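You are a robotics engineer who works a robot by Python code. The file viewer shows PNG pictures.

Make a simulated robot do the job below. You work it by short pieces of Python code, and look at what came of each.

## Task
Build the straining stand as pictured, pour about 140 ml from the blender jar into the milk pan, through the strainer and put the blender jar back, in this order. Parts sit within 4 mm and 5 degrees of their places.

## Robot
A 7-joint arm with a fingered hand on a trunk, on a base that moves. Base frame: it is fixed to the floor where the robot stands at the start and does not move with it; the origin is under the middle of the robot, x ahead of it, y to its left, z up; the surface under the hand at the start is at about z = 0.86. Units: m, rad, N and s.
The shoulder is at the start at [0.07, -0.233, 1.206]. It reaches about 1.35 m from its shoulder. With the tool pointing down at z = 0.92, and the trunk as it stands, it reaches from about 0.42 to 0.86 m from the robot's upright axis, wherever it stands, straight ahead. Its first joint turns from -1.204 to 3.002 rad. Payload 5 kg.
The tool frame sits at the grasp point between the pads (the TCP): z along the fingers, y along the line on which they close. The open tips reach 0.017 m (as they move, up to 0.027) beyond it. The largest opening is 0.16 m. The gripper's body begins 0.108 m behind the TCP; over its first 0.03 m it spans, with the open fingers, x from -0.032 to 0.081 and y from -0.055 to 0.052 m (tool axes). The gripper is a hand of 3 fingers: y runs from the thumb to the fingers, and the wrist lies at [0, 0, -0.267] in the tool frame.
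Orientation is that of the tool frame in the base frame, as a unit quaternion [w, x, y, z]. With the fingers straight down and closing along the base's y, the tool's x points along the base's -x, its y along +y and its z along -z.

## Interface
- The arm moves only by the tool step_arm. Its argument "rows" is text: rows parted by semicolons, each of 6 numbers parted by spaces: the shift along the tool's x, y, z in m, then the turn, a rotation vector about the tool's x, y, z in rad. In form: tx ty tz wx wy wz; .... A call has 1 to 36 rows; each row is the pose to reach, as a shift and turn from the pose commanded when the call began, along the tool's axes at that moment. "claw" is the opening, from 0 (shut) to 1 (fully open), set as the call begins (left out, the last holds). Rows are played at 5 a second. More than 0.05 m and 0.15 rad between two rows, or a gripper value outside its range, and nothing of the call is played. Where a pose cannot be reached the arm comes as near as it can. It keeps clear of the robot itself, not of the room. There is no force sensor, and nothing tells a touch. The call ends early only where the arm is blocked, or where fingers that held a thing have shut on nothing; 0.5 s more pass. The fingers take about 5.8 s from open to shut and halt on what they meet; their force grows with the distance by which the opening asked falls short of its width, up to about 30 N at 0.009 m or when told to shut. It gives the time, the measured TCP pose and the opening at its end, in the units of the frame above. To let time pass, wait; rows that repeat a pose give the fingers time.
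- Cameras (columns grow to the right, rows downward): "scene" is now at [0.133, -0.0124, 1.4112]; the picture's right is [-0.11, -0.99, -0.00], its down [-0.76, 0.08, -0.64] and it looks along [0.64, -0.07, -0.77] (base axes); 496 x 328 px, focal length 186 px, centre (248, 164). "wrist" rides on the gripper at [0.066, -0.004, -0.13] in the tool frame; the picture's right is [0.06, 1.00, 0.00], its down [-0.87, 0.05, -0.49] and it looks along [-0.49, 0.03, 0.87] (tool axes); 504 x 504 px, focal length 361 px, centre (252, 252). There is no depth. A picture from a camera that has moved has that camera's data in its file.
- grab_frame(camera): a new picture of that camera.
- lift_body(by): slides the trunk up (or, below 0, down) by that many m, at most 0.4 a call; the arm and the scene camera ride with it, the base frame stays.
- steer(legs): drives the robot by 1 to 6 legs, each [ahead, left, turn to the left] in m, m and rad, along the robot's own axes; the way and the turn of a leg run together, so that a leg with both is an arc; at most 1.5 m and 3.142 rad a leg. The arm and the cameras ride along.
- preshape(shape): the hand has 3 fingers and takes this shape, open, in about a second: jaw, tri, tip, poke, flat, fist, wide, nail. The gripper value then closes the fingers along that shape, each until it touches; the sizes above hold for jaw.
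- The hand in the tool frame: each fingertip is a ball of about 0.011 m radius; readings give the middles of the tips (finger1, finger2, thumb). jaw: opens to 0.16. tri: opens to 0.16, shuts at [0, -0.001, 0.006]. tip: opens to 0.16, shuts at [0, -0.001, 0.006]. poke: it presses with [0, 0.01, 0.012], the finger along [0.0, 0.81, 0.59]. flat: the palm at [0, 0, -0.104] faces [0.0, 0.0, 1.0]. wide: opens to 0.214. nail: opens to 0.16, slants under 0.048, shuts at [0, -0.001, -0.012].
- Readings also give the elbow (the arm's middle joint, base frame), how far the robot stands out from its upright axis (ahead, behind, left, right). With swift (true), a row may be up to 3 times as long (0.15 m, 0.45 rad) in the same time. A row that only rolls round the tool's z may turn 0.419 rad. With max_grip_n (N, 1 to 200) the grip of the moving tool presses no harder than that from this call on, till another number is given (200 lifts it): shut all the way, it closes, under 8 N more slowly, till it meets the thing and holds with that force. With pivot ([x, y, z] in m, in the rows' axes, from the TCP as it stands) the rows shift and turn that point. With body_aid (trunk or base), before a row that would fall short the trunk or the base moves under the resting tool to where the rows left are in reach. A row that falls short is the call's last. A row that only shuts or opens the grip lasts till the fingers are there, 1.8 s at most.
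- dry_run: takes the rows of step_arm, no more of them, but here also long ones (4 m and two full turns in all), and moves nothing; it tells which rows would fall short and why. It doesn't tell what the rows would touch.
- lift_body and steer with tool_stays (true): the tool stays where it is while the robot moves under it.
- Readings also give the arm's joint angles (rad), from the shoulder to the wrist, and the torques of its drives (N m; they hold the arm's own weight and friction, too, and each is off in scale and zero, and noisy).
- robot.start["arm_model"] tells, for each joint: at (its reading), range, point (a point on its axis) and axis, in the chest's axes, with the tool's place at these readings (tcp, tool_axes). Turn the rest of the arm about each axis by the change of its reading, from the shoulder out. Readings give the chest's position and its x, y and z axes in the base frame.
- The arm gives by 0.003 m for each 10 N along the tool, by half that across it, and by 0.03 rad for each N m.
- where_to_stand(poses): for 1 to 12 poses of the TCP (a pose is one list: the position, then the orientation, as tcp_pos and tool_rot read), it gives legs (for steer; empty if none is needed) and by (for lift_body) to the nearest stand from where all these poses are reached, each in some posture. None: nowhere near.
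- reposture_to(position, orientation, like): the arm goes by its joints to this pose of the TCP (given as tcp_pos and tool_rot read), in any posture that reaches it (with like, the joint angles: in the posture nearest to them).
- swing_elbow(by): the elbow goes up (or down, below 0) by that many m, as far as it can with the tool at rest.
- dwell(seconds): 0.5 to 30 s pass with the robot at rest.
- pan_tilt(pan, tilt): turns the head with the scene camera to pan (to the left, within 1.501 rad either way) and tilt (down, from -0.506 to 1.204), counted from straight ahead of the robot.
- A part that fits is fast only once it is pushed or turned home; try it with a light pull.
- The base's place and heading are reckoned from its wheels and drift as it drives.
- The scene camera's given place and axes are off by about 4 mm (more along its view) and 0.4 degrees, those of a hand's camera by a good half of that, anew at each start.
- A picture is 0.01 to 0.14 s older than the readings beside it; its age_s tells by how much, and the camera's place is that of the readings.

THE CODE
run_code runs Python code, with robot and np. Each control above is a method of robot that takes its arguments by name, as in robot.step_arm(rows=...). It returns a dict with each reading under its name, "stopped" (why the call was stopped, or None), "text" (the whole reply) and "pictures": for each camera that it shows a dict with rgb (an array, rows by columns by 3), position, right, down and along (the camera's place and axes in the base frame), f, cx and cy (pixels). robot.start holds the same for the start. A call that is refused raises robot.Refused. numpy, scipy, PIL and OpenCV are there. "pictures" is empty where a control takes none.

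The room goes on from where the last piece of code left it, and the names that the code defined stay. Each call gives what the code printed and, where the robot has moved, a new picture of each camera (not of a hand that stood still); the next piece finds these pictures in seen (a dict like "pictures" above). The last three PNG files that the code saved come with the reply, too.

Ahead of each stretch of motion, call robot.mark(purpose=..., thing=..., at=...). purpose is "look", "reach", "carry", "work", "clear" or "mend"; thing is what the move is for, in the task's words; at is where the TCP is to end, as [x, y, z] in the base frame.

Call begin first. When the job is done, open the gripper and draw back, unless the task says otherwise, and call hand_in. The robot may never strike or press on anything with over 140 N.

Request:
begin()

```text
The code runs in /workdir/runs/start0.
clock: 0.0
tcp_pos: [0.6887, -0.093, 1.2869]
tool_rot: [-0.001, -0.001, 1.0, 0.001]
gripper_width: 0.1602
shape: jaw
fingertips: [[0.0144, 0.0891, 0.0073], [-0.0155, 0.0893, 0.0066], [0.0004, -0.0915, 0.0054]]
joint angles: [2.512, 0.407, -2.014, 1.719, -1.461, 0.827, 1.161]
joint torques: [38.47, -3.64, 12.42, -10.56, -0.01, -0.14, 0.31]
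elbow: [0.3967, -0.4224, 1.6233]
trunk travel left (down, up): [-0.596, 0.344]
robot x, y, heading: [0.001, 0.0011, 0.006]
stands out: [0.752, 0.28, 0.28, 0.521]
chest position: [0.0042, -0.0031, 1.2047]
chest axes: [[1.0, 0.0, -0.0039], [0.0, 1.0, 0.0029], [0.0039, -0.0029, 1.0]]
head pan, tilt: [-0.106, 0.869]
at 0 s; pictures: scene, wrist
```

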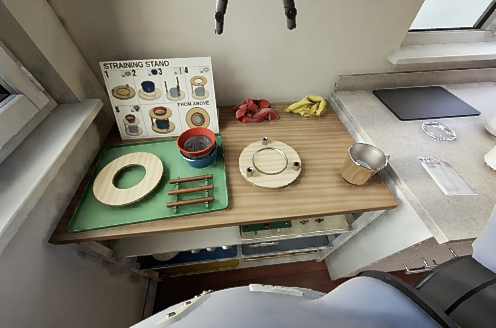

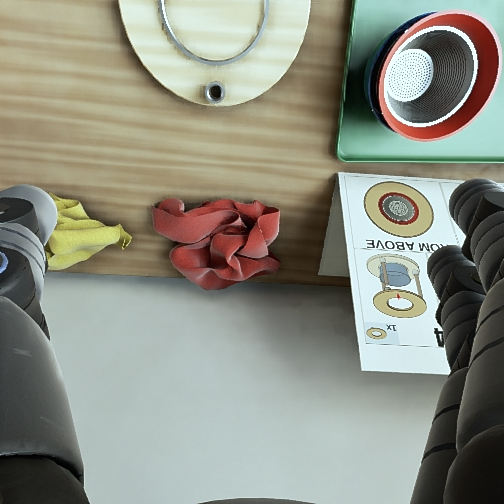

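```python
import cv2, PIL.Image as I
s=robot.start
print(s.keys())
print(s['arm_model'])
for k,p in s['pictures'].items():
    print(k,{a:b for a,b in p.items() if a!='rgb'})
def save(rgb,name,box=None,sc=4,rot=0):
    if box: rgb=rgb[box[1]:box[3],box[0]:box[2]]
    im=cv2.resize(rgb,None,fx=sc,fy=sc,interpolation=cv2.INTER_CUBIC)
    if rot: im=np.rot90(im,rot)
    I.fromarray(np.ascontiguousarray(im)).save(name)
save(s['pictures']['scene']['rgb'],'a.png',(90,50,230,150),9)
save(s['pictures']['scene']['rgb'],'b.png',(40,90,410,260),4)
save(s['pictures']['wrist']['rgb'],'c.png',(300,0,504,380),4,2)
print(s['text'])
```

```text
dict_keys(['stopped', 'text', 'clock', 'tcp_pos', 'tool_rot', 'gripper_width', 'shape', 'fingertips', 'joint angles', 'joint torques', 'elbow', 'trunk travel left (down, up)', 'robot x, y, heading', 'stands out', 'chest position', 'chest axes', 'head pan, tilt', 'pictures', 'arm_model'])
{'at': [2.51083, 0.40719, -2.01394, 1.7195, -1.46084, 0.82764, 1.16047], 'range': [[-1.15192, 2.96706], [-0.40143, 2.56563], [-2.56563, 2.56563], [0.03491, 2.51327], [-1.46608, 1.46608], [-2.00713, 2.00713], [-3.00197, 3.00197]], 'point': [[0.0653, -0.1418, 0.0012], [0.0653, -0.2297, 0.0015], [0.156, -0.2961, 0.1269], [0.3888, -0.4197, 0.4211], [0.6118, -0.0569, 0.4173], [0.6759, -0.0849, 0.3541], [0.6763, -0.0851, 0.2991]], 'axis': [[0.0, -1.0, 0.0029], [0.8099, -0.0017, -0.5866], [0.5386, -0.3939, 0.7448], [-0.632, 0.3957, 0.6663], [0.6153, -0.2666, 0.7419], [0.399, 0.9169, -0.0014], [0.007, -0.0045, -1.0]], 'slides': [False, False, False, False, False, False, False], 'tcp': [0.6778, -0.0861, 0.0874], 'tool_axes': [[-1.0, 0.0, -0.007], [0.0001, 1.0, -0.0045], [0.007, -0.0045, -1.0]]}
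scene {'position': array([ 0.133 , -0.0124,  1.4112]), 'right': array([-0.106 , -0.9944, -0.0025]), 'down': array([-0.7622,  0.0829, -0.642 ]), 'along': array([ 0.6386, -0.0662, -0.7667]), 'f': 185.5, 'cx': 248.0, 'cy': 164.0, 'age_s': 0.016}
wrist {'position': array([ 0.6208, -0.0982,  1.4172]), 'right': array([-0.0644,  0.998 ,  0.0019]), 'down': array([0.8698, 0.0553, 0.4904]), 'along': array([ 0.4893,  0.0332, -0.8715]), 'f': 360.6, 'cx': 252.0, 'cy': 252.0, 'age_s': 0.028}
clock: 0.0
tcp_pos: [0.6887, -0.093, 1.2869]
tool_rot: [-0.001, -0.001, 1.0, 0.001]
gripper_width: 0.1602
shape: jaw
fingertips: [[0.0144, 0.0891, 0.0073], [-0.0155, 0.0893, 0.0066], [0.0004, -0.0915, 0.0054]]
joint angles: [2.512, 0.407, -2.014, 1.719, -1.461, 0.827, 1.161]
joint torques: [38.47, -3.64, 12.42, -10.56, -0.01, -0.14, 0.31]
elbow: [0.3967, -0.4224, 1.6233]
trunk travel left (down, up): [-0.596, 0.344]
robot x, y, heading: [0.001, 0.0011, 0.006]
stands out: [0.752, 0.28, 0.28, 0.521]
chest position: [0.0042, -0.0031, 1.2047]
chest axes: [[1.0, 0.0, -0.0039], [0.0, 1.0, 0.0029], [0.0039, -0.0029, 1.0]]
head pan, tilt: [-0.106, 0.869]
at 0 s; pictures: a.png, b.png, c.png
```

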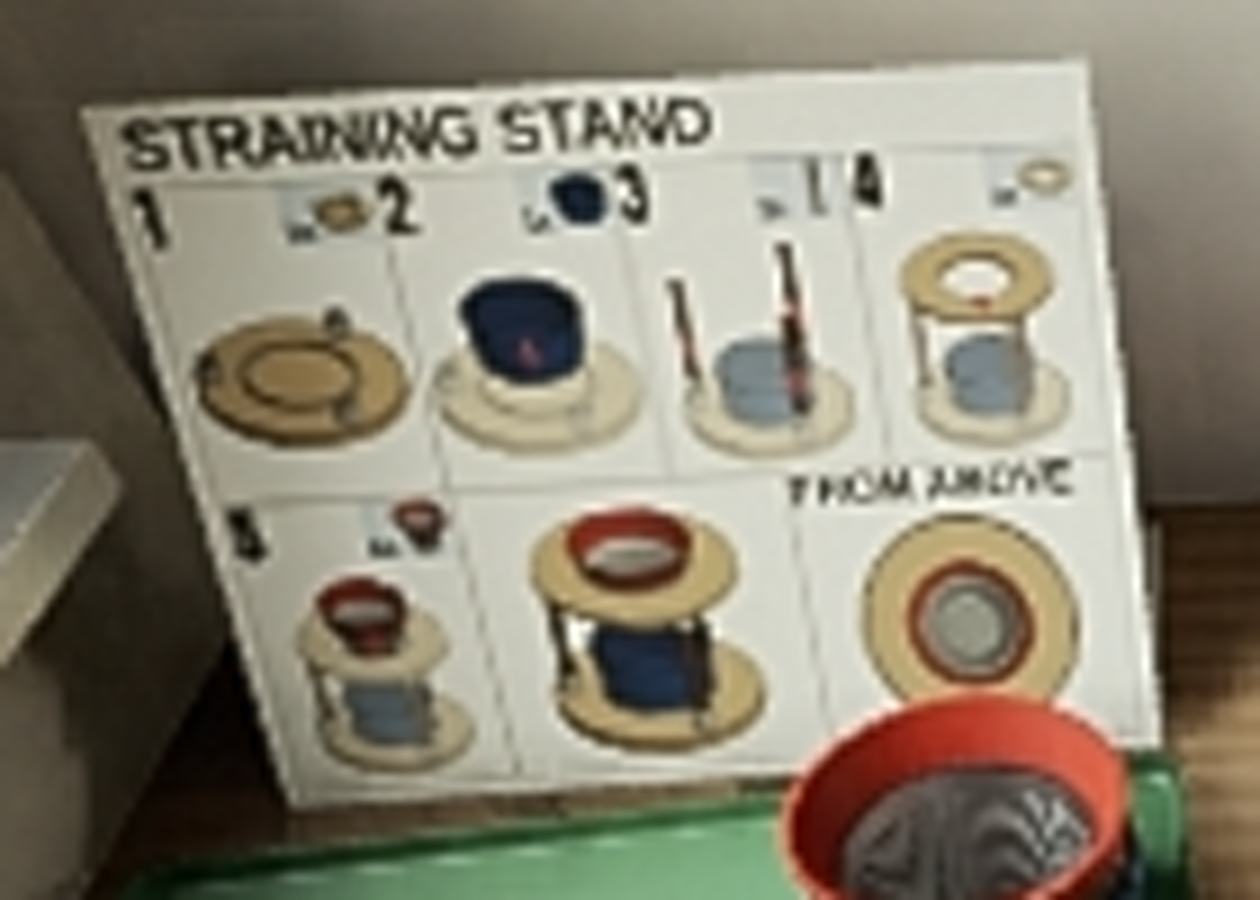

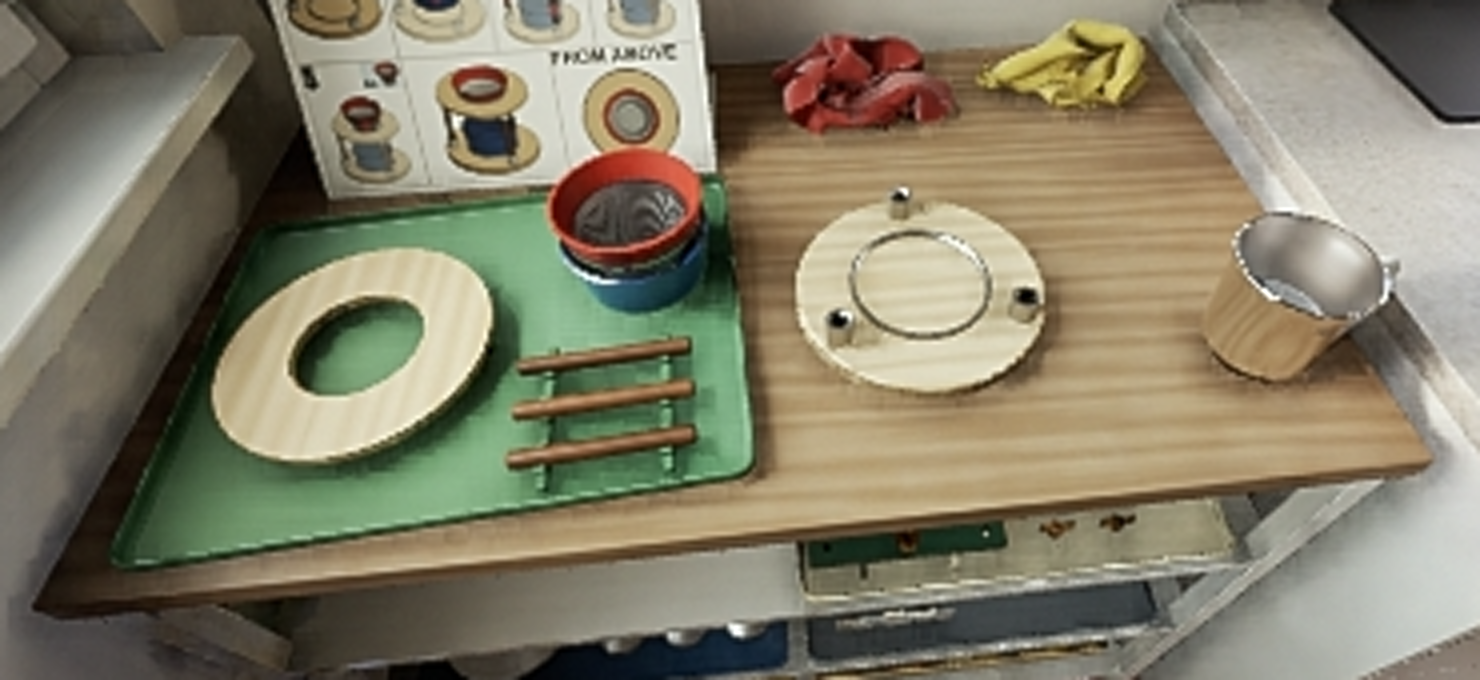

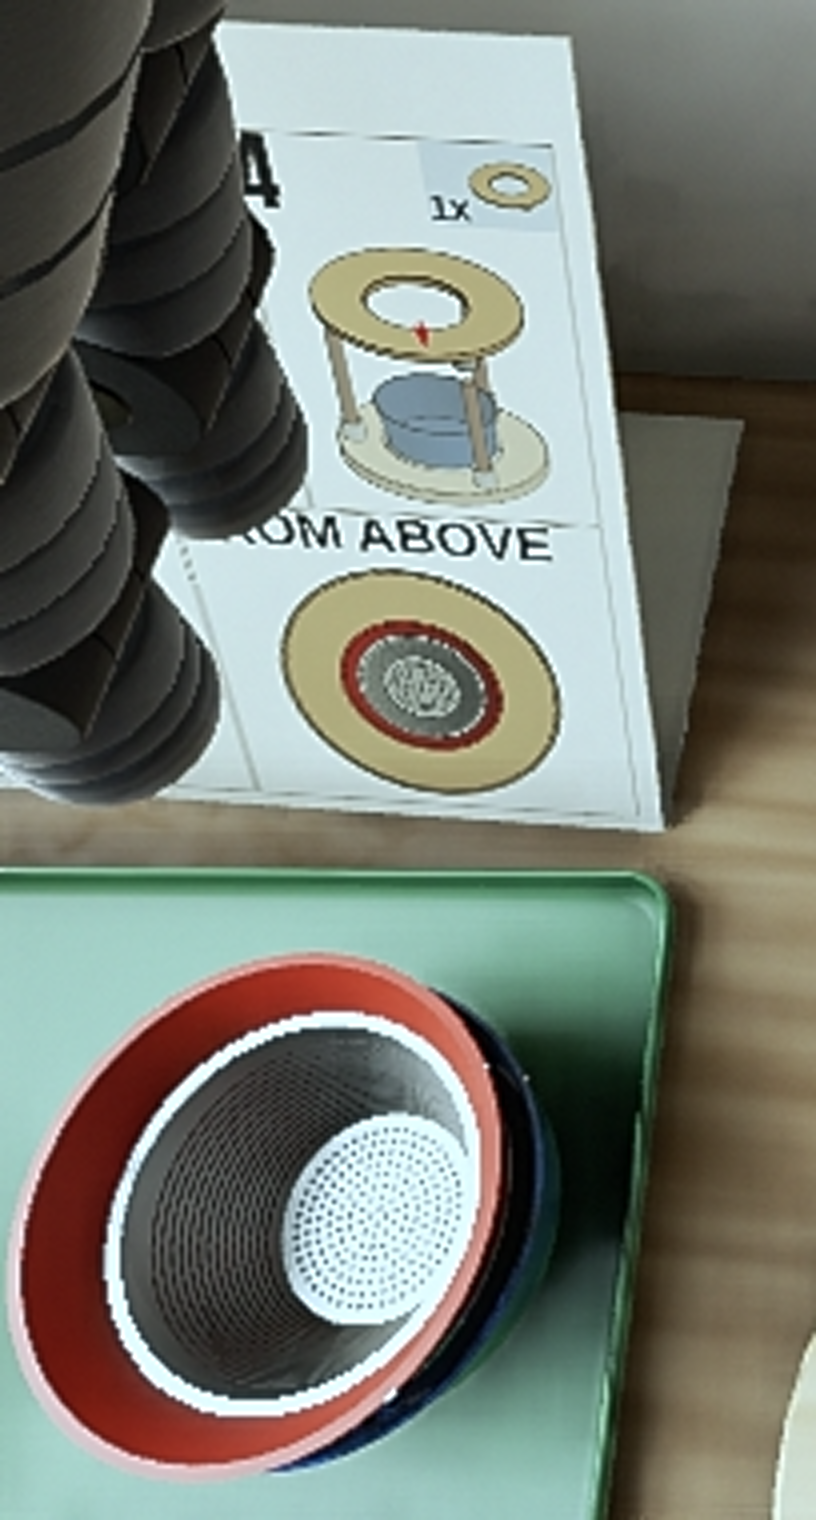

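```python
from scipy.spatial.transform import Rotation as Rot
from scipy.optimize import least_squares
def grab(cam,n=1):
    ims=[]
    for i in range(n):
        r=robot.grab_frame(camera=cam); p=r['pictures'][cam]; ims.append(p['rgb'].astype(float))
    p=dict(p); p['rgb']=np.clip(np.mean(ims,0)+.5,0,255).astype(np.uint8); p['sd']=np.std(ims,0).mean()
    return p
def ray(p,u,v):
    d=p['along']+p['right']*(u-p['cx'])/p['f']+p['down']*(v-p['cy'])/p['f']
    return d/np.linalg.norm(d)
def bp(p,u,v,z):
    d=ray(p,u,v); return p['position']+d*(z-p['position'][2])/d[2]
def proj(p,X):
    X=np.atleast_2d(X)-p['position']; z=X@p['along']
    return np.stack([p['cx']+p['f']*(X@p['right'])/z,p['cy']+p['f']*(X@p['down'])/z],-1)
def tri(obs):
    A=np.zeros((3,3));b=np.zeros(3)
    for p,u,v in obs:
        d=ray(p,u,v);M=np.eye(3)-np.outer(d,d);A+=M;b+=M@p['position']
    X=np.linalg.solve(A,b)
    return X,[np.round(proj(p,X)[0]-[u,v],2) for p,u,v in obs]
def view(p,name,box=None,sc=4,pts=None,curves=None,grid=10,gamma=1.0):
    rgb=p['rgb']; H,W=rgb.shape[:2]
    if box is None: box=(0,0,W,H)
    im=rgb[box[1]:box[3],box[0]:box[2]]
    if gamma!=1: im=(255*(im/255.)**gamma).astype(np.uint8)
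    im=cv2.resize(im,None,fx=sc,fy=sc,interpolation=cv2.INTER_CUBIC).copy()
    f=lambda q:(int(round((q[0]-box[0])*sc)),int(round((q[1]-box[1])*sc)))
    if grid:
        for u in range(-(-box[0]//grid)*grid,box[2],grid):
            x=f((u,0))[0]; cv2.line(im,(x,0),(x,8),(255,255,0),1); cv2.putText(im,str(u),(x-12,20),0,0.38,(255,0,255),1)
        for v in range(-(-box[1]//grid)*grid,box[3],grid):
            y=f((0,v))[1]; cv2.line(im,(0,y),(8,y),(255,255,0),1); cv2.putText(im,str(v),(10,y+4),0,0.38,(255,0,255),1)
    for c in curves or []:
        for q in proj(p,c): cv2.circle(im,f(q),1,(0,255,255),-1)
    if pts is not None:
        for q in proj(p,np.array(pts)): cv2.drawMarker(im,f(q),(255,0,255),cv2.MARKER_CROSS,10,1)
    I.fromarray(im).save(name)
def circ(c,r,n=60,R=None):
    t=np.linspace(0,2*np.pi,n,endpoint=False); q=np.stack([r*np.cos(t),r*np.sin(t),0*t],-1)
    if R is not None: q=q@R.T
    return np.array(c)+q
np.set_printoptions(precision=4,suppress=True)
S0=grab('scene',6);W0=grab('wrist',3)
print(S0['sd'],W0['sd'],S0['position'],W0['position'])
view(S0,'a.png',(60,120,240,240),8)
view(S0,'b.png',(230,120,400,200),8)
view(W0,'c.png',(100,0,504,180),4,grid=20)
print(robot.grab_frame(camera='scene')['text'])
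```

```text
0.662667403198253 5.398020867433759 [ 0.133  -0.0124  1.4112] [ 0.6208 -0.0982  1.4172]
taken
at 0 s; pictures: a.png, b.png, c.png
```

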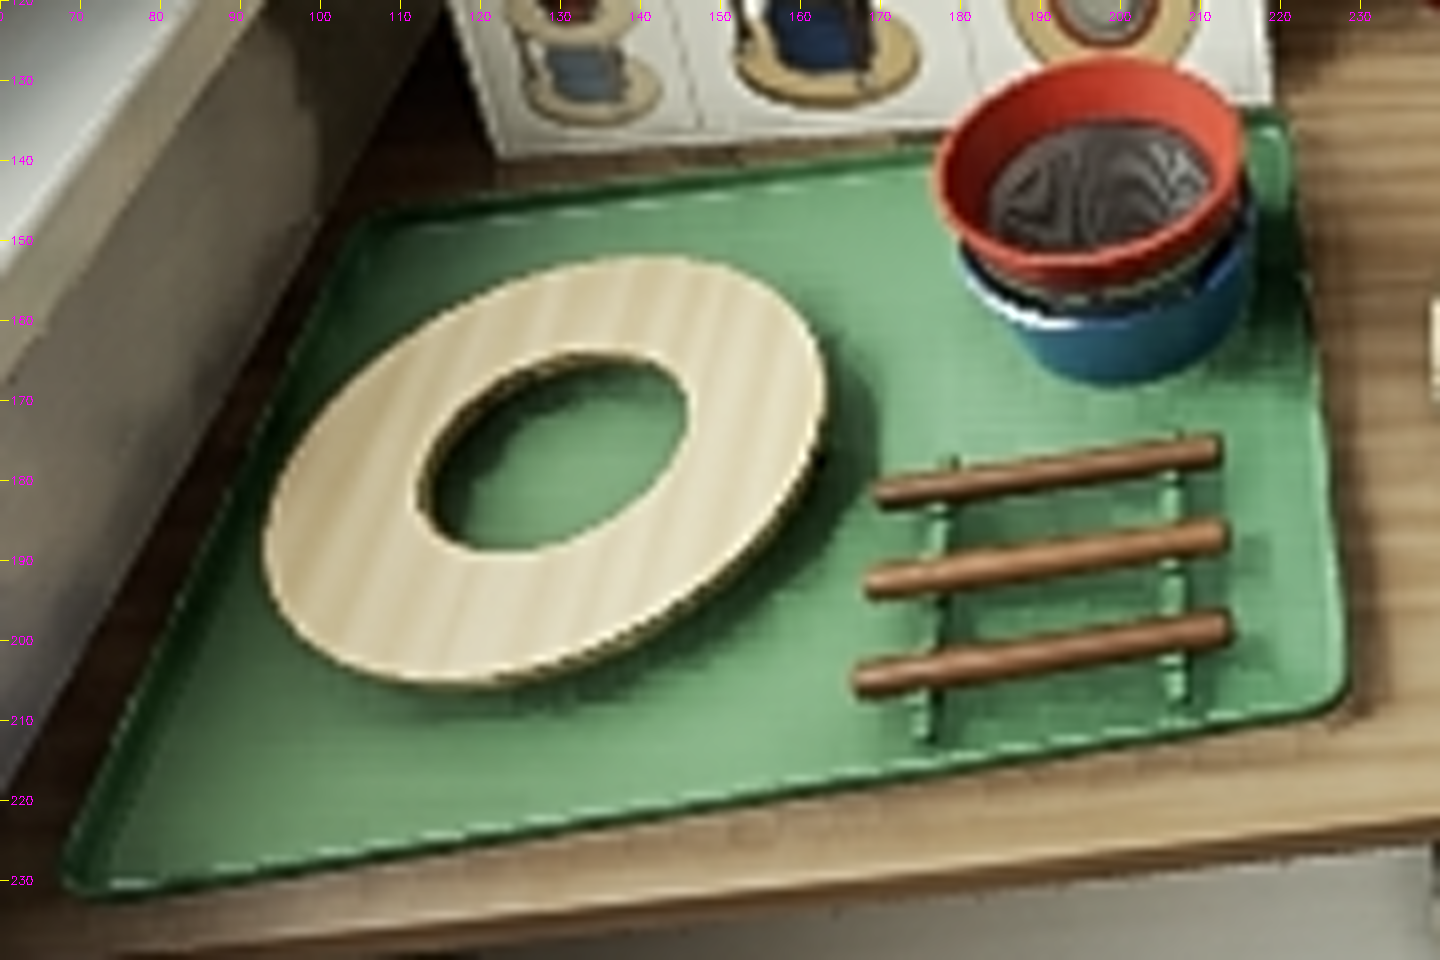

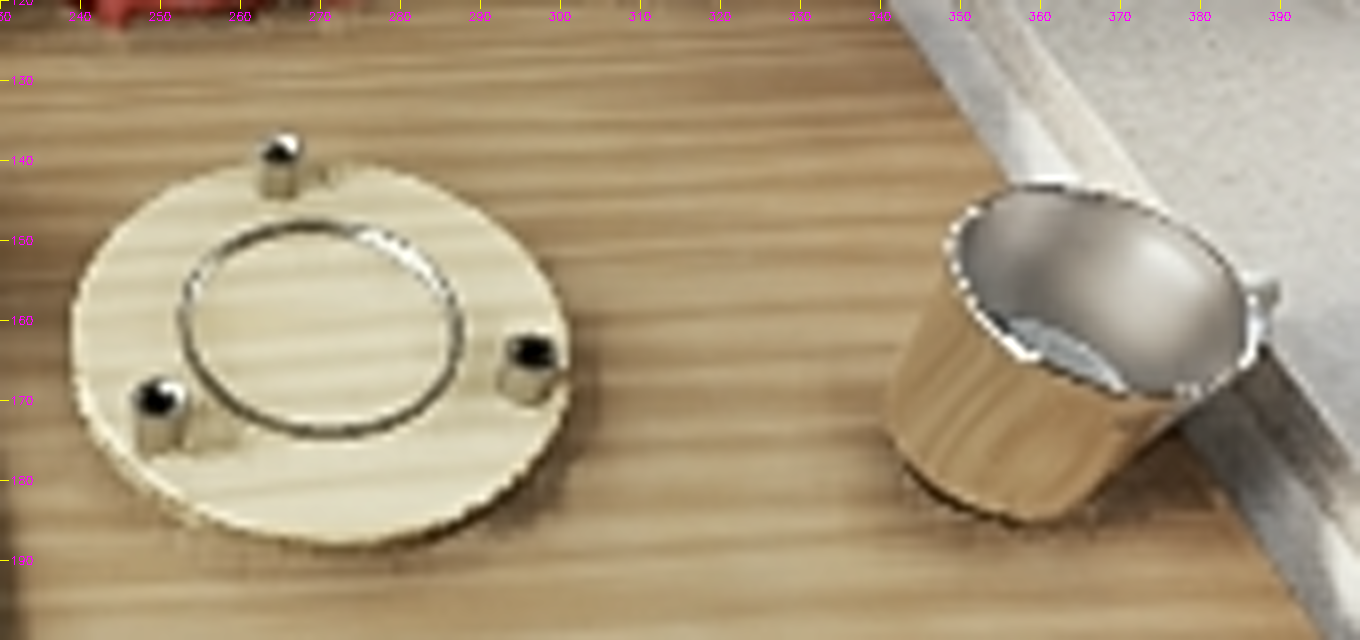

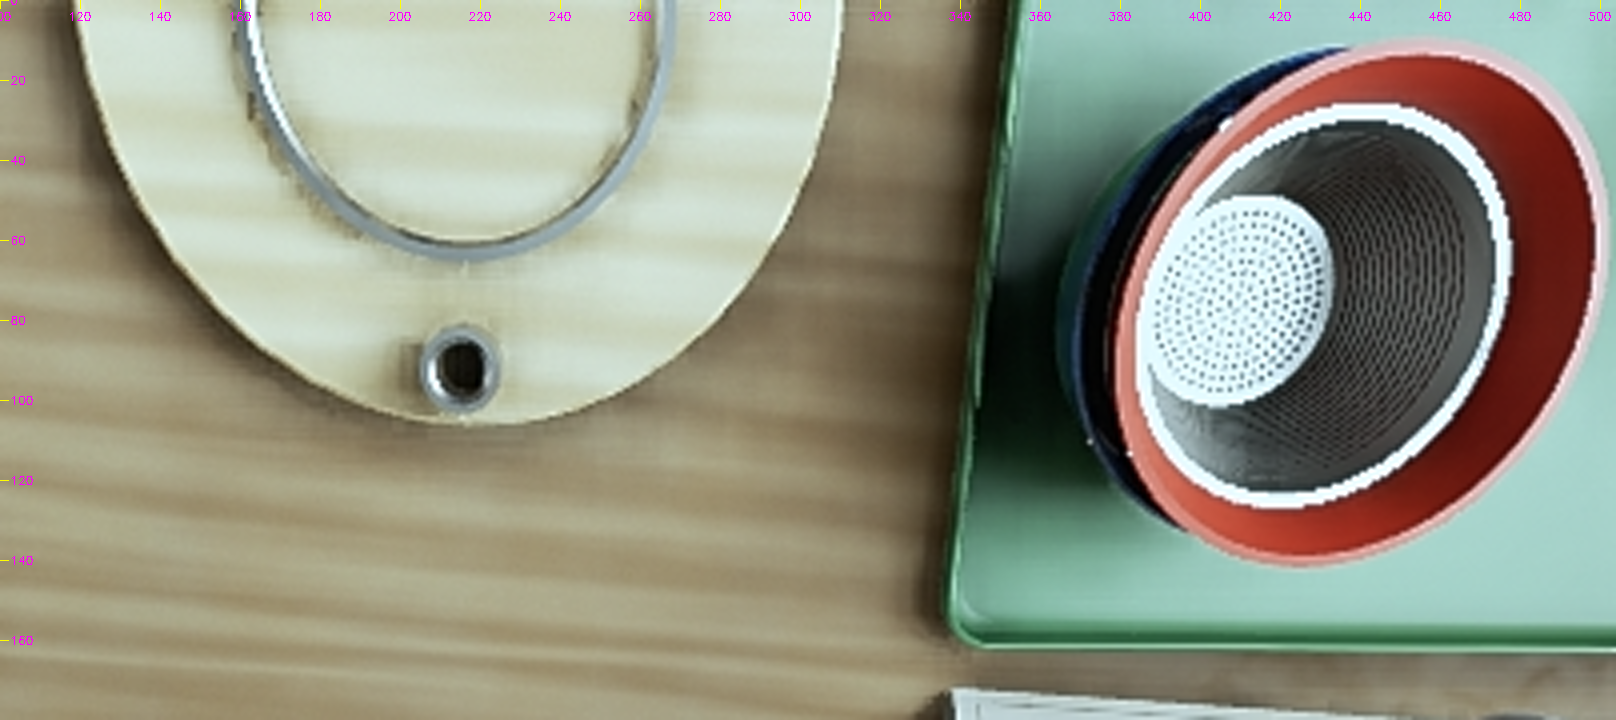

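```python
def P(box,sc,pts): return [(box[0]+x/sc,box[1]+y/sc) for x,y in pts]
def fitc(obs,x0,z=None,r=None):
    # obs: list of (pic, [(u,v)..]) horizontal circle
    def unpack(x):
        x=list(x);cx,cy=x[:2];i=2
        zz=z if z is not None else x[i]; i+= z is None
        rr=r if r is not None else x[i]
        return cx,cy,zz,rr
    def res(x):
        cx,cy,zz,rr=unpack(x);o=[]
        for p,pts in obs:
            for u,v in pts:
                X=bp(p,u,v,zz); o.append((np.hypot(X[0]-cx,X[1]-cy)-rr)*p['f']/np.linalg.norm(X-p['position']))
        return o
    xx=list(x0[:2])+([x0[2]] if z is None else [])+([x0[3]] if r is None else [])
    s=least_squares(res,xx,x_scale=0.001); return np.array(unpack(s.x)),np.sqrt(np.mean(s.fun**2))
A=(60,120);B=(230,120);C=(100,0)
print('socket',tri([(S0,*P(B,8,[(282,150)])[0]),(W0,*P(C,4,[(460,368)])[0])]))
print('tray corner',tri([(S0,*P(A,8,[(1280,112)])[0]),(W0,*P(C,4,[(960,637)])[0])]))
print('plate',fitc([(S0,P(B,8,[(71,340),(100,250),(200,181),(400,170),(500,228),(555,300),(500,492),(350,545),(200,512),(110,440)])),(W0,P(C,4,[(77,20),(120,190),(250,350),(400,418),(520,420),(700,342),(810,180),(842,20)]))],[.6,-.15,.87,.11]))
print('inner ring outer',fitc([(S0,P(B,8,[(178,320),(310,220),(463,330),(330,438)])),(W0,P(C,4,[(238,20),(300,180),(465,262),(620,190),(675,20)]))],[.6,-.15,.87,.06]))
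print('strainer top',fitc([(S0,P(A,8,[(934,185),(985,95),(1110,55),(1210,85),(1246,145),(1195,232),(1060,272),(970,245)])),(W0,P(C,4,[(1114,360),(1200,150),(1420,39),(1560,105),(1608,240),(1520,450),(1300,568),(1170,510)]))],[.6,.15,.95,.06]))
for n,q,z in [('rod1L',(876,495),.885),('rod1R',(1221,448),.885),('rod2L',(866,585),.885),('rod2R',(1226,534),.885),('rod3L',(853,681),.885),('rod3R',(1231,626),.885),('tray',(70,895),.87),('tray',(1345,705),.87),('tray',(360,212),.87),('tray',(1285,108),.87)]:
    print(n,bp(S0,*P(A,8,[q])[0],z))
for z in (.885,.895):
  print('ring',fitc([(S0,P(A,8,[(263,545),(330,410),(480,295),(650,255),(780,295),(826,390),(770,520),(620,635),(450,678),(310,635)]))],[.6,.4,z,.11],z=z),fitc([(S0,P(A,8,[(415,490),(470,400),(600,351),(689,410),(640,500),(500,552)]))],[.6,.4,z,.05],z=z))
for z in (.94,.96,.98,1.0):
  print('jar',fitc([(S0,P(B,8,[(947,250),(975,205),(1045,184),(1150,208),(1230,270),(1260,335),(1230,385),(1160,400),(1050,372),(975,312)]))],[.5,-.4,z,.05],z=z))
print('jar bottom',fitc([(S0,P(B,8,[(903,468),(935,495),(980,517),(1030,524),(1070,505)]))],[.5,-.4,z,.05],z=.86))
for q in [(49,241),(398,205),(325,101),(120,112)]: print('table',bp(S0,*q,.86))
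```

```text
socket (array([ 0.6723, -0.1397,  0.9107]), [array([ 0.55, -0.01]), array([1.59, 0.39])])
tray corner (array([0.7553, 0.0435, 0.881 ]), [array([0.13, 0.03]), array([0.33, 0.12])])
plate (array([ 0.5766, -0.1457,  0.8821,  0.118 ]), np.float64(0.9071422261625872))
inner ring outer (array([ 0.577 , -0.1457,  0.8883,  0.0665]), np.float64(0.6749037995717567))
strainer top (array([0.6386, 0.1179, 0.9624, 0.0679]), np.float64(0.46444669152847323))
rod1L [0.5209 0.2182 0.885 ]
rod1R [0.5301 0.0715 0.885 ]
rod2L [0.4758 0.2149 0.885 ]
rod2R [0.4848 0.0687 0.885 ]
rod3L [0.4321 0.2127 0.885 ]
rod3R [0.4407 0.0661 0.885 ]
tray [0.3833 0.4886 0.87  ]
tray [0.4089 0.023  0.87  ]
tray [0.7418 0.5198 0.87  ]
tray [0.7715 0.0424 0.87  ]
ring (array([0.5641, 0.3621, 0.885 , 0.1137]), np.float64(0.23043253781439532)) (array([0.5626, 0.3629, 0.885 , 0.0554]), np.float64(0.12932558322687976))
ring (array([0.5559, 0.355 , 0.895 , 0.1115]), np.float64(0.23043253781439782)) (array([0.5544, 0.3558, 0.895 , 0.0543]), np.float64(0.12932558322689477))
jar (array([ 0.518 , -0.4653,  0.94  ,  0.062 ]), np.float64(0.1928047896896847))
jar (array([ 0.5017, -0.446 ,  0.96  ,  0.0593]), np.float64(0.19280478968968623))
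jar (array([ 0.4853, -0.4268,  0.98  ,  0.0567]), np.float64(0.19280478968970283))
jar (array([ 0.469 , -0.4076,  1.    ,  0.0541]), np.float64(0.19280478968971398))
jar bottom (array([ 0.4951, -0.4376,  0.86  ,  0.0428]), np.float64(0.11973440898040305))
table [0.3662 0.5412 0.86  ]
table [ 0.3657 -0.5281  0.86  ]
table [ 0.9888 -0.5209  0.86  ]
table [1.0049 0.5498 0.86  ]
at 0 s; pictures: none, as the robot has not moved
```

```python
am=robot.start['arm_model']
Q0=np.array(am['at']);RNG=np.array(am['range']);PT=np.array(am['point']);AX=np.array(am['axis']);AX/=np.linalg.norm(AX,axis=1)[:,None]
TCP0=np.array(am['tcp']);TR0=np.array(am['tool_axes']).T
last=robot.start
def q2R(q): return Rot.from_quat([q[1],q[2],q[3],q[0]]).as_matrix()
def R2q(R): q=Rot.from_matrix(R).as_quat(); return [float(q[3]),float(q[0]),float(q[1]),float(q[2])]
def rod(a,t):
    K=np.array([[0,-a[2],a[1]],[a[2],0,-a[0]],[-a[1],a[0],0]]); return np.eye(3)+np.sin(t)*K+(1-np.cos(t))*K@K
def chest(r=None):
    r=r or last; return np.array(r['chest position']),np.array(r['chest axes']).T
def fk(q,ch=None):
    t,R=ch or chest(); t=t.copy();pts=[];axs=[]
    for i in range(7):
        pts.append(R@PT[i]+t);axs.append(R@AX[i])
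        Ri=rod(AX[i],q[i]-Q0[i]); t=t+R@(PT[i]-Ri@PT[i]); R=R@Ri
    return R@TCP0+t,R@TR0,np.array(pts),np.array(axs)
def ik(p,R,q0,ch=None,it=80,center=0.0):
    q=np.array(q0,float);mid=RNG.mean(1);hw=(RNG[:,1]-RNG[:,0])/2
    for k in range(it):
        pp,RR,pts,axs=fk(q,ch)
        e=np.r_[p-pp,0.3*Rot.from_matrix(R@RR.T).as_rotvec()]
        if np.linalg.norm(e)<1e-4 and (center==0 or k>it//2): break
        J=np.r_[np.cross(axs,pp-pts).T,0.3*axs.T]
        free=np.ones(7)
        for _ in range(2):
            Jf=J*free
            Ji=Jf.T@np.linalg.inv(Jf@Jf.T+1e-4*np.eye(6)); dq=Ji@e
            if center and k<it//2: dq+=free*((np.eye(7)-Ji@Jf)@(-center*((q-mid)/hw)**5))
            blk=((q<=RNG[:,0]+1e-6)&(dq<0))|((q>=RNG[:,1]-1e-6)&(dq>0))
            if not blk.any(): break
            free[blk]=0
        m=np.abs(dq).max()
        if m>.3: dq*=.3/m
        q=np.clip(q+dq,RNG[:,0],RNG[:,1])
    return q,np.linalg.norm(e)
def marg(q): return np.minimum(q-RNG[:,0],RNG[:,1]-q).min()
def RT(yaw,pitch=90,roll=0):
    # tool z: heading yaw, pitched down by pitch; tool x up when horizontal (x = heading when pointing down)
    y=np.radians(yaw);p=np.radians(pitch)
    h=np.array([np.cos(y),np.sin(y),0]);u=np.array([0,0,1.])
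    z=np.cos(p)*h-np.sin(p)*u;x=np.sin(p)*h+np.cos(p)*u
    return np.stack([x,np.cross(z,x),z],1)@rod([0,0,1],np.radians(roll))
print(fk(last['joint angles'])[:3])
rng=np.random.default_rng(0)
def sols(p,R,n=14,ch=None):
    out=[]
    for i in range(n):
        q,e=ik(np.array(p),R,last['joint angles'] if i==0 else rng.uniform(RNG[:,0],RNG[:,1]),ch,center=0.3)
        if e<1e-3 and not any(np.abs(q-o).max()<.4 for o in out): out.append(q)
    return out
for n,p,R in [('strainer',[.64,.118,.95],RT(180)),('rod x+y',[.48,.14,.885],RT(93)),('rod x-y',[.48,.14,.885],RT(-87))]+[('ins%d'%y,[.6,-.14,.99],RT(y,0)) for y in (-90,-45,0,30,60,90)]:
    print(n)
    for q in sols(p,R): print('  ',q.round(2),round(marg(q),2),fk(q)[2][3].round(2),fk(q)[2][4].round(2))
```

```text
(array([ 0.6826, -0.0895,  1.29  ]), array([[-1.    ,  0.001 ,  0.005 ],
       [ 0.0009,  1.    , -0.0018],
       [-0.005 , -0.0018, -1.    ]]), array([[ 0.0695, -0.1449,  1.2052],
       [ 0.0695, -0.2328,  1.2053],
       [ 0.1606, -0.2995,  1.3302],
       [ 0.3942, -0.4239,  1.6235],
       [ 0.6173, -0.0612,  1.6202],
       [ 0.6812, -0.089 ,  1.5568],
       [ 0.6815, -0.0891,  1.5018]]))
strainer
   [ 2.06  0.15 -1.94  1.9  -1.14  0.37  1.73] 0.33 [ 0.57 -0.28  1.46] [0.61 0.11 1.3 ]
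rod x+y
rod x-y
   [ 2.    0.06 -1.89  2.18 -1.09  0.19  0.47] 0.34 [ 0.59 -0.23  1.43] [0.46 0.13 1.24]
ins-90
ins-45
   [-0.06 -0.37 -0.73  2.32  1.29  0.15  0.59] 0.04 [ 0.07 -0.01  0.69] [0.34 0.11 1.  ]
ins0
ins30
ins60
   [ 0.8   1.39 -1.33  2.38  0.22  0.13  2.68] 0.13 [ 0.17 -0.78  1.12] [ 0.41 -0.45  1.  ]
   [-0.05  0.63  0.17  2.37 -0.87  0.1   2.59] 0.14 [ 0.08 -0.57  0.75] [ 0.41 -0.45  0.99]
ins90
   [ 0.7   1.24 -0.95  2.11 -0.26  0.74  2.68] 0.32 [ 0.22 -0.75  1.06] [ 0.54 -0.48  1.02]
   [ 0.27  0.87 -0.17  2.09 -0.93  0.66  2.5 ] 0.43 [ 0.2  -0.66  0.86] [ 0.55 -0.48  1.02]
at 0 s; pictures: none, as the robot has not moved
```

```python
def pose(p,R): return [float(a) for a in p]+R2q(R)
BC=np.array([.5766,-.1457]);SK=[BC+.096*np.array([np.cos(a),np.sin(a)]) for a in np.radians([4,124,244])]
for yaw in (0,20,35):
    ps=[pose([x,.175,.885],RT(93)) for x in (.435,.525)]+[pose([*s,1.0],RT(yaw,0)) for s in SK]
    print(yaw,robot.where_to_stand(poses=ps)['text'])
    print(yaw,robot.where_to_stand(poses=ps+[pose([.49,-.43,.93],RT(0,15))])['text'])
def CH(x,y,h,dz):
    R=rod([0,0,1],np.radians(h)); return np.array([x,y,1.205+dz]),R
seeds=[[2.0,.3,-1.9,1.9,-1.2,.5,2.7],[.8,1.2,-1.3,2.2,.2,.1,2.6],[0,.5,0,2,-.8,0,2.5],[1.4,.8,-1.4,1.6,-1,1,2.5],[-.5,.5,0,2,0,0,1.6]]
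def best(p,R,ch):
    b=None
    for s in seeds:
        q,e=ik(np.array(p),R,s,ch,it=50,center=.3)
        if e<1e-3 and (b is None or marg(q)>marg(b)): b=q
    return b
for st in [(0,0,0,.15),(0,0,0,.3),(-.2,0,0,0),(-.15,0,0,.15),(-.2,.1,0,.1),(-.15,.2,0,.1)]:
    print(st)
    for n,p,R in [('rod3',[.435,.175,.885],RT(93)),('rod1',[.525,.18,.885],RT(93)),('ins1',[*SK[0],1.0],RT(25,0)),('ins2',[*SK[1],1.0],RT(25,0)),('ins3',[*SK[2],1.0],RT(25,0))]:
        q=best(p,R,CH(*st))
        print('  ',n,None if q is None else (q.round(2),round(float(marg(q)),2),fk(q,CH(*st))[2][3].round(2)))
```

```text
0 legs: [[-0.075, 0.0, 0.0]]
by: 0.1
0 legs: [[-0.075, 0.0, 0.0]]
by: 0.1
20 legs: [[-0.075, 0.0, 0.0]]
by: 0.1
20 legs: [[-0.075, 0.0, 0.0]]
by: 0.1
35 legs: [[-0.075, 0.0, 0.0]]
by: 0.1
35 legs: [[-0.075, 0.0, 0.0]]
by: 0.1
(0, 0, 0, 0.15)
   rod3 None
   rod1 None
   ins1 (array([ 0.51,  1.04, -1.4 ,  2.29,  0.81, -0.39,  2.18]), 0.22, array([ 0.23, -0.7 ,  1.08]))
   ins2 (array([ 0.08,  0.87, -1.25,  2.49,  0.91, -0.32,  1.7 ]), 0.02, array([ 0.11, -0.64,  0.97]))
   ins3 (array([ 0.31,  1.3 , -1.5 ,  2.45,  1.  , -0.13,  2.12]), 0.07, array([ 0.13, -0.76,  1.18]))
(0, 0, 0, 0.3)
   rod3 None
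   rod1 None
   ins1 (array([ 0.33,  0.92, -1.34,  2.03,  0.82, -0.16,  2.19]), 0.48, array([ 0.19, -0.66,  1.16]))
   ins2 (array([ 0.05,  0.83, -1.3 ,  2.19,  0.92, -0.09,  1.86]), 0.32, array([ 0.1 , -0.62,  1.1 ]))
   ins3 (array([ 0.13,  1.13, -1.39,  2.16,  0.98,  0.03,  2.17]), 0.36, array([ 0.11, -0.72,  1.24]))
(-0.2, 0, 0, 0)
   rod3 None
   rod1 (array([ 1.76,  0.07, -1.76,  1.55, -1.4 ,  0.2 ,  3.  ]), 0.0, array([ 0.42, -0.23,  1.31]))
   ins1 (array([ 0.26,  0.21,  0.  ,  2.09, -0.59, -0.59,  2.17]), 0.42, array([ 0.04, -0.35,  0.69]))
   ins2 (array([ 0.59,  0.88, -1.1 ,  2.39,  0.53, -0.74,  2.21]), 0.12, array([ 0.09, -0.64,  0.9 ]))
   ins3 (array([ 0.01,  0.39,  0.2 ,  2.34, -0.69, -0.48,  2.41]), 0.17, array([-0.09, -0.45,  0.69]))
(-0.15, 0, 0, 0.15)
   rod3 None
   rod1 None
   ins1 (array([ 0.64,  0.94, -1.27,  2.04,  0.56, -0.39,  2.41]), 0.48, array([ 0.14, -0.66,  1.08]))
   ins2 (array([ 0.45,  0.87, -1.33,  2.29,  0.81, -0.46,  2.03]), 0.23, array([ 0.1 , -0.64,  1.01]))
   ins3 (array([ 0.58,  1.21, -1.45,  2.25,  0.78, -0.27,  2.37]), 0.27, array([ 0.05, -0.74,  1.17]))
(-0.2, 0.1, 0, 0.1)
   rod3 None
   rod1 (array([ 1.68,  0.22, -1.86,  1.67, -1.29,  0.09,  2.96]), 0.04, array([ 0.42, -0.22,  1.36]))
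   ins1 (array([ 0.14,  0.27,  0.13,  1.97, -0.63, -0.34,  2.11]), 0.54, array([-0.02, -0.29,  0.78]))
   ins2 (array([ 0.67,  1.1 , -1.4 ,  2.28,  0.7 , -0.44,  2.35]), 0.24, array([ 0.05, -0.61,  1.09]))
   ins3 (array([-0.12,  0.38,  0.36,  2.17, -0.71, -0.19,  2.27]), 0.35, array([-0.16, -0.35,  0.79]))
(-0.15, 0.2, 0, 0.1)
   rod3 None
   rod1 (array([ 1.71,  0.41, -1.9 ,  1.9 , -1.27,  0.04,  3.  ]), 0.01, array([ 0.44, -0.22,  1.37]))
   ins1 (array([ 0.05,  0.36,  0.3 ,  2.  , -0.74, -0.21,  2.21]), 0.51, array([-0.02, -0.24,  0.79]))
   ins2 (array([ 0.67,  1.33, -1.5 ,  2.32,  0.76, -0.27,  2.44]), 0.2, array([ 0.02, -0.57,  1.18]))
   ins3 (array([-0.22,  0.43,  0.56,  2.14, -0.82, -0.02,  2.33]), 0.38, array([-0.16, -0.28,  0.81]))
at 0 s; pictures: scene, wrist
```

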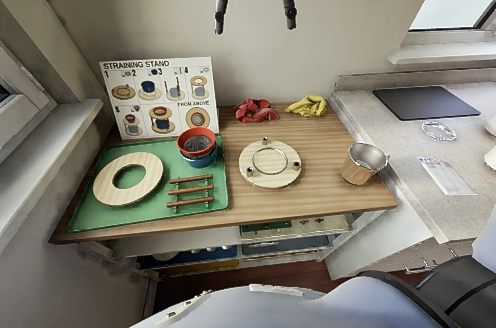

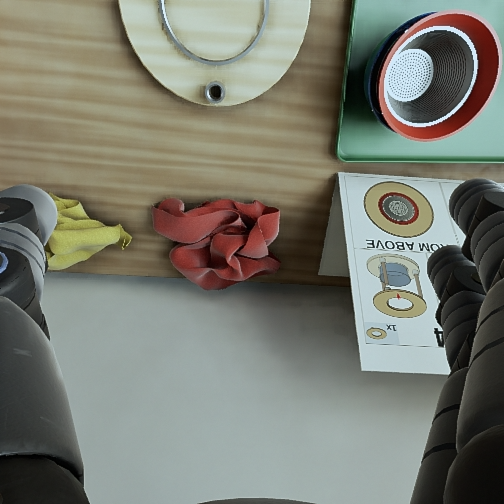

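```python
import time
t0=time.time()
seeds2=[[2.0,.3,-1.9,1.9,-1.2,.5,2.7],[1.4,.8,-1.4,1.6,-1,0,2.5]]
def best(p,R,ch,sd=seeds):
    b=None
    for s in sd:
        q,e=ik(np.array(p),R,s,ch,it=50,center=.3)
        if e<1e-3 and (b is None or marg(q)>marg(b)): b=q
    return b
for st in [(0,0,0,.15),(-.1,0,0,.1),(-.1,.12,0,.1),(-.18,.12,0,.1),(-.1,.12,0,.25),(-.18,.12,0,.0)]:
  for lean in (0,15,30):
    R=rod([0,1,0],-np.radians(lean))@RT(93)
    o=[]
    for p in ([.435,.175,.885],[.525,.18,.885]):
        q=best(p,R,CH(*st),seeds2); o.append(None if q is None else q.round(2))
    print(st,lean,*o)
print(time.time()-t0)
```

```text
(0, 0, 0, 0.15) 0 None None
(0, 0, 0, 0.15) 15 None None
(0, 0, 0, 0.15) 30 None None
(-0.1, 0, 0, 0.1) 0 None None
(-0.1, 0, 0, 0.1) 15 None None
(-0.1, 0, 0, 0.1) 30 None None
(-0.1, 0.12, 0, 0.1) 0 None None
(-0.1, 0.12, 0, 0.1) 15 None None
(-0.1, 0.12, 0, 0.1) 30 None None
(-0.18, 0.12, 0, 0.1) 0 None [ 1.69  0.26 -1.87  1.75 -1.28  0.07  2.99]
(-0.18, 0.12, 0, 0.1) 15 None None
(-0.18, 0.12, 0, 0.1) 30 None None
(-0.1, 0.12, 0, 0.25) 0 None [ 1.33  0.29 -1.72  1.78 -1.4  -0.27  3.  ]
(-0.1, 0.12, 0, 0.25) 15 None None
(-0.1, 0.12, 0, 0.25) 30 None None
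(-0.18, 0.12, 0, 0.0) 0 None [ 1.76  0.28 -1.75  1.77 -1.41  0.16  3.  ]
(-0.18, 0.12, 0, 0.0) 15 None None
(-0.18, 0.12, 0, 0.0) 30 None None
0.9004776477813721
at 0 s; pictures: none, as the robot has not moved
```

```python
from scipy.spatial.transform import Slerp
LOG=[]
def cur(): return np.array(last['tcp_pos']),q2R(last['tool_rot'])
cmdP,cmdR=cur()
def upd(r,reset=False):
    global last,cmdP,cmdR
    last=r;LOG.append(r)
    if reset or r['stopped']: cmdP,cmdR=cur()
    p,R=cur()
    print('t',r['clock'],'stop',r['stopped'],'tcp',p,'err mm',((p-cmdP)*1000).round(1),'rot',np.degrees(Rot.from_matrix(R@cmdR.T).as_rotvec()).round(2),'w',r['gripper_width'],'q',np.round(r['joint angles'],2),'chest',r['chest position'])
    return r
def path(wps,v=0.04,w=0.13,vend=None,blend=2.0,start=None):
    # wps: [(p,R or None[,v])]; rounded corners, eased ends
    ps=[cmdP if start is None else start[0]];Rs=[cmdR if start is None else start[1]];T=[0]
    for wp in wps:
        p=np.array(wp[0],float);R=Rs[-1] if wp[1] is None else wp[1]; vv=wp[2] if len(wp)>2 else v
        T.append(T[-1]+max(np.linalg.norm(p-ps[-1])/vv,Rot.from_matrix(R@Rs[-1].T).magnitude()/w,1e-3));ps.append(p);Rs.append(R)
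    T=np.array(T);ps=np.array(ps);sl=Slerp(T,Rot.from_matrix(Rs))
    n=max(1,int(np.ceil(T[-1]+blend)));out=[]
    for k in range(1,n+1):
        t=k/n*(T[-1]+blend); tt=np.clip(np.linspace(t-blend,t,15),0,T[-1])
        out.append((np.array([np.interp(tt,T,ps[:,i]).mean() for i in range(3)]),sl(tt).mean().as_matrix()))
    return out
def rows(pl):
    return '; '.join(' '.join('%.5f'%a for a in np.r_[cmdR.T@(p-cmdP),Rot.from_matrix(cmdR.T@R).as_rotvec()]) for p,R in pl)
def play(pl,**kw):
    global cmdP,cmdR
    for i in range(0,len(pl),36):
        c=pl[i:i+36]; r=robot.step_arm(rows=rows(c),**kw); cmdP,cmdR=c[-1][0].copy(),c[-1][1].copy(); upd(r)
        if r['stopped']: print(r['text']);break
    return r
def go(wps,v=0.04,w=0.13,blend=2.0,**kw): return play(path(wps,v,w,blend=blend),**kw)
def dry(pl): print(len(pl),robot.dry_run(rows=rows(pl[:36]))['text'])
def hold(n,**kw): return play([(cmdP,cmdR)]*n,**kw)
def mark(p,t,at): robot.mark(purpose=p,thing=t,at=[float(a) for a in at])
def camtool(p,r=None):
    r=r or last;R=q2R(r['tool_rot']); return R.T@(p['position']-r['tcp_pos']),R.T@np.stack([p['right'],p['down'],p['along']],1)
print(camtool(W0))
mark('reach','strainer',[.6386,.118,.955])
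go([([.6386,.118,1.08],RT(180))])
W1=grab('wrist',3);S1=grab('scene',3)
print(camtool(W1),S1['position'],S1['along'])
view(W1,'a.png',None,3,grid=20,curves=[circ([.6386,.1179,.9624],.0679)])
```

```text
(array([ 0.0682, -0.0048, -0.1302]), array([[ 0.0624, -0.8689, -0.4911],
       [ 0.9981,  0.0545,  0.0305],
       [ 0.0002, -0.492 ,  0.8706]]))
t 3.0 stop None tcp [0.6382 0.1177 1.0787] err mm [-0.4 -0.3 -1.3] rot [0.11 0.11 0.11] w 0.1603 q [ 2.29  0.15 -1.96  1.87 -1.09  0.6   1.73] chest [0.0043, -0.0015, 1.2064]
(array([ 0.0661, -0.0053, -0.1312]), array([[ 0.0617, -0.8684, -0.4918],
       [ 0.9981,  0.0531,  0.0314],
       [-0.0011, -0.4928,  0.8702]])) [ 0.1336 -0.0107  1.4117] [ 0.6383 -0.067  -0.7669]
at 3 s; pictures: scene, wrist, a.png
```

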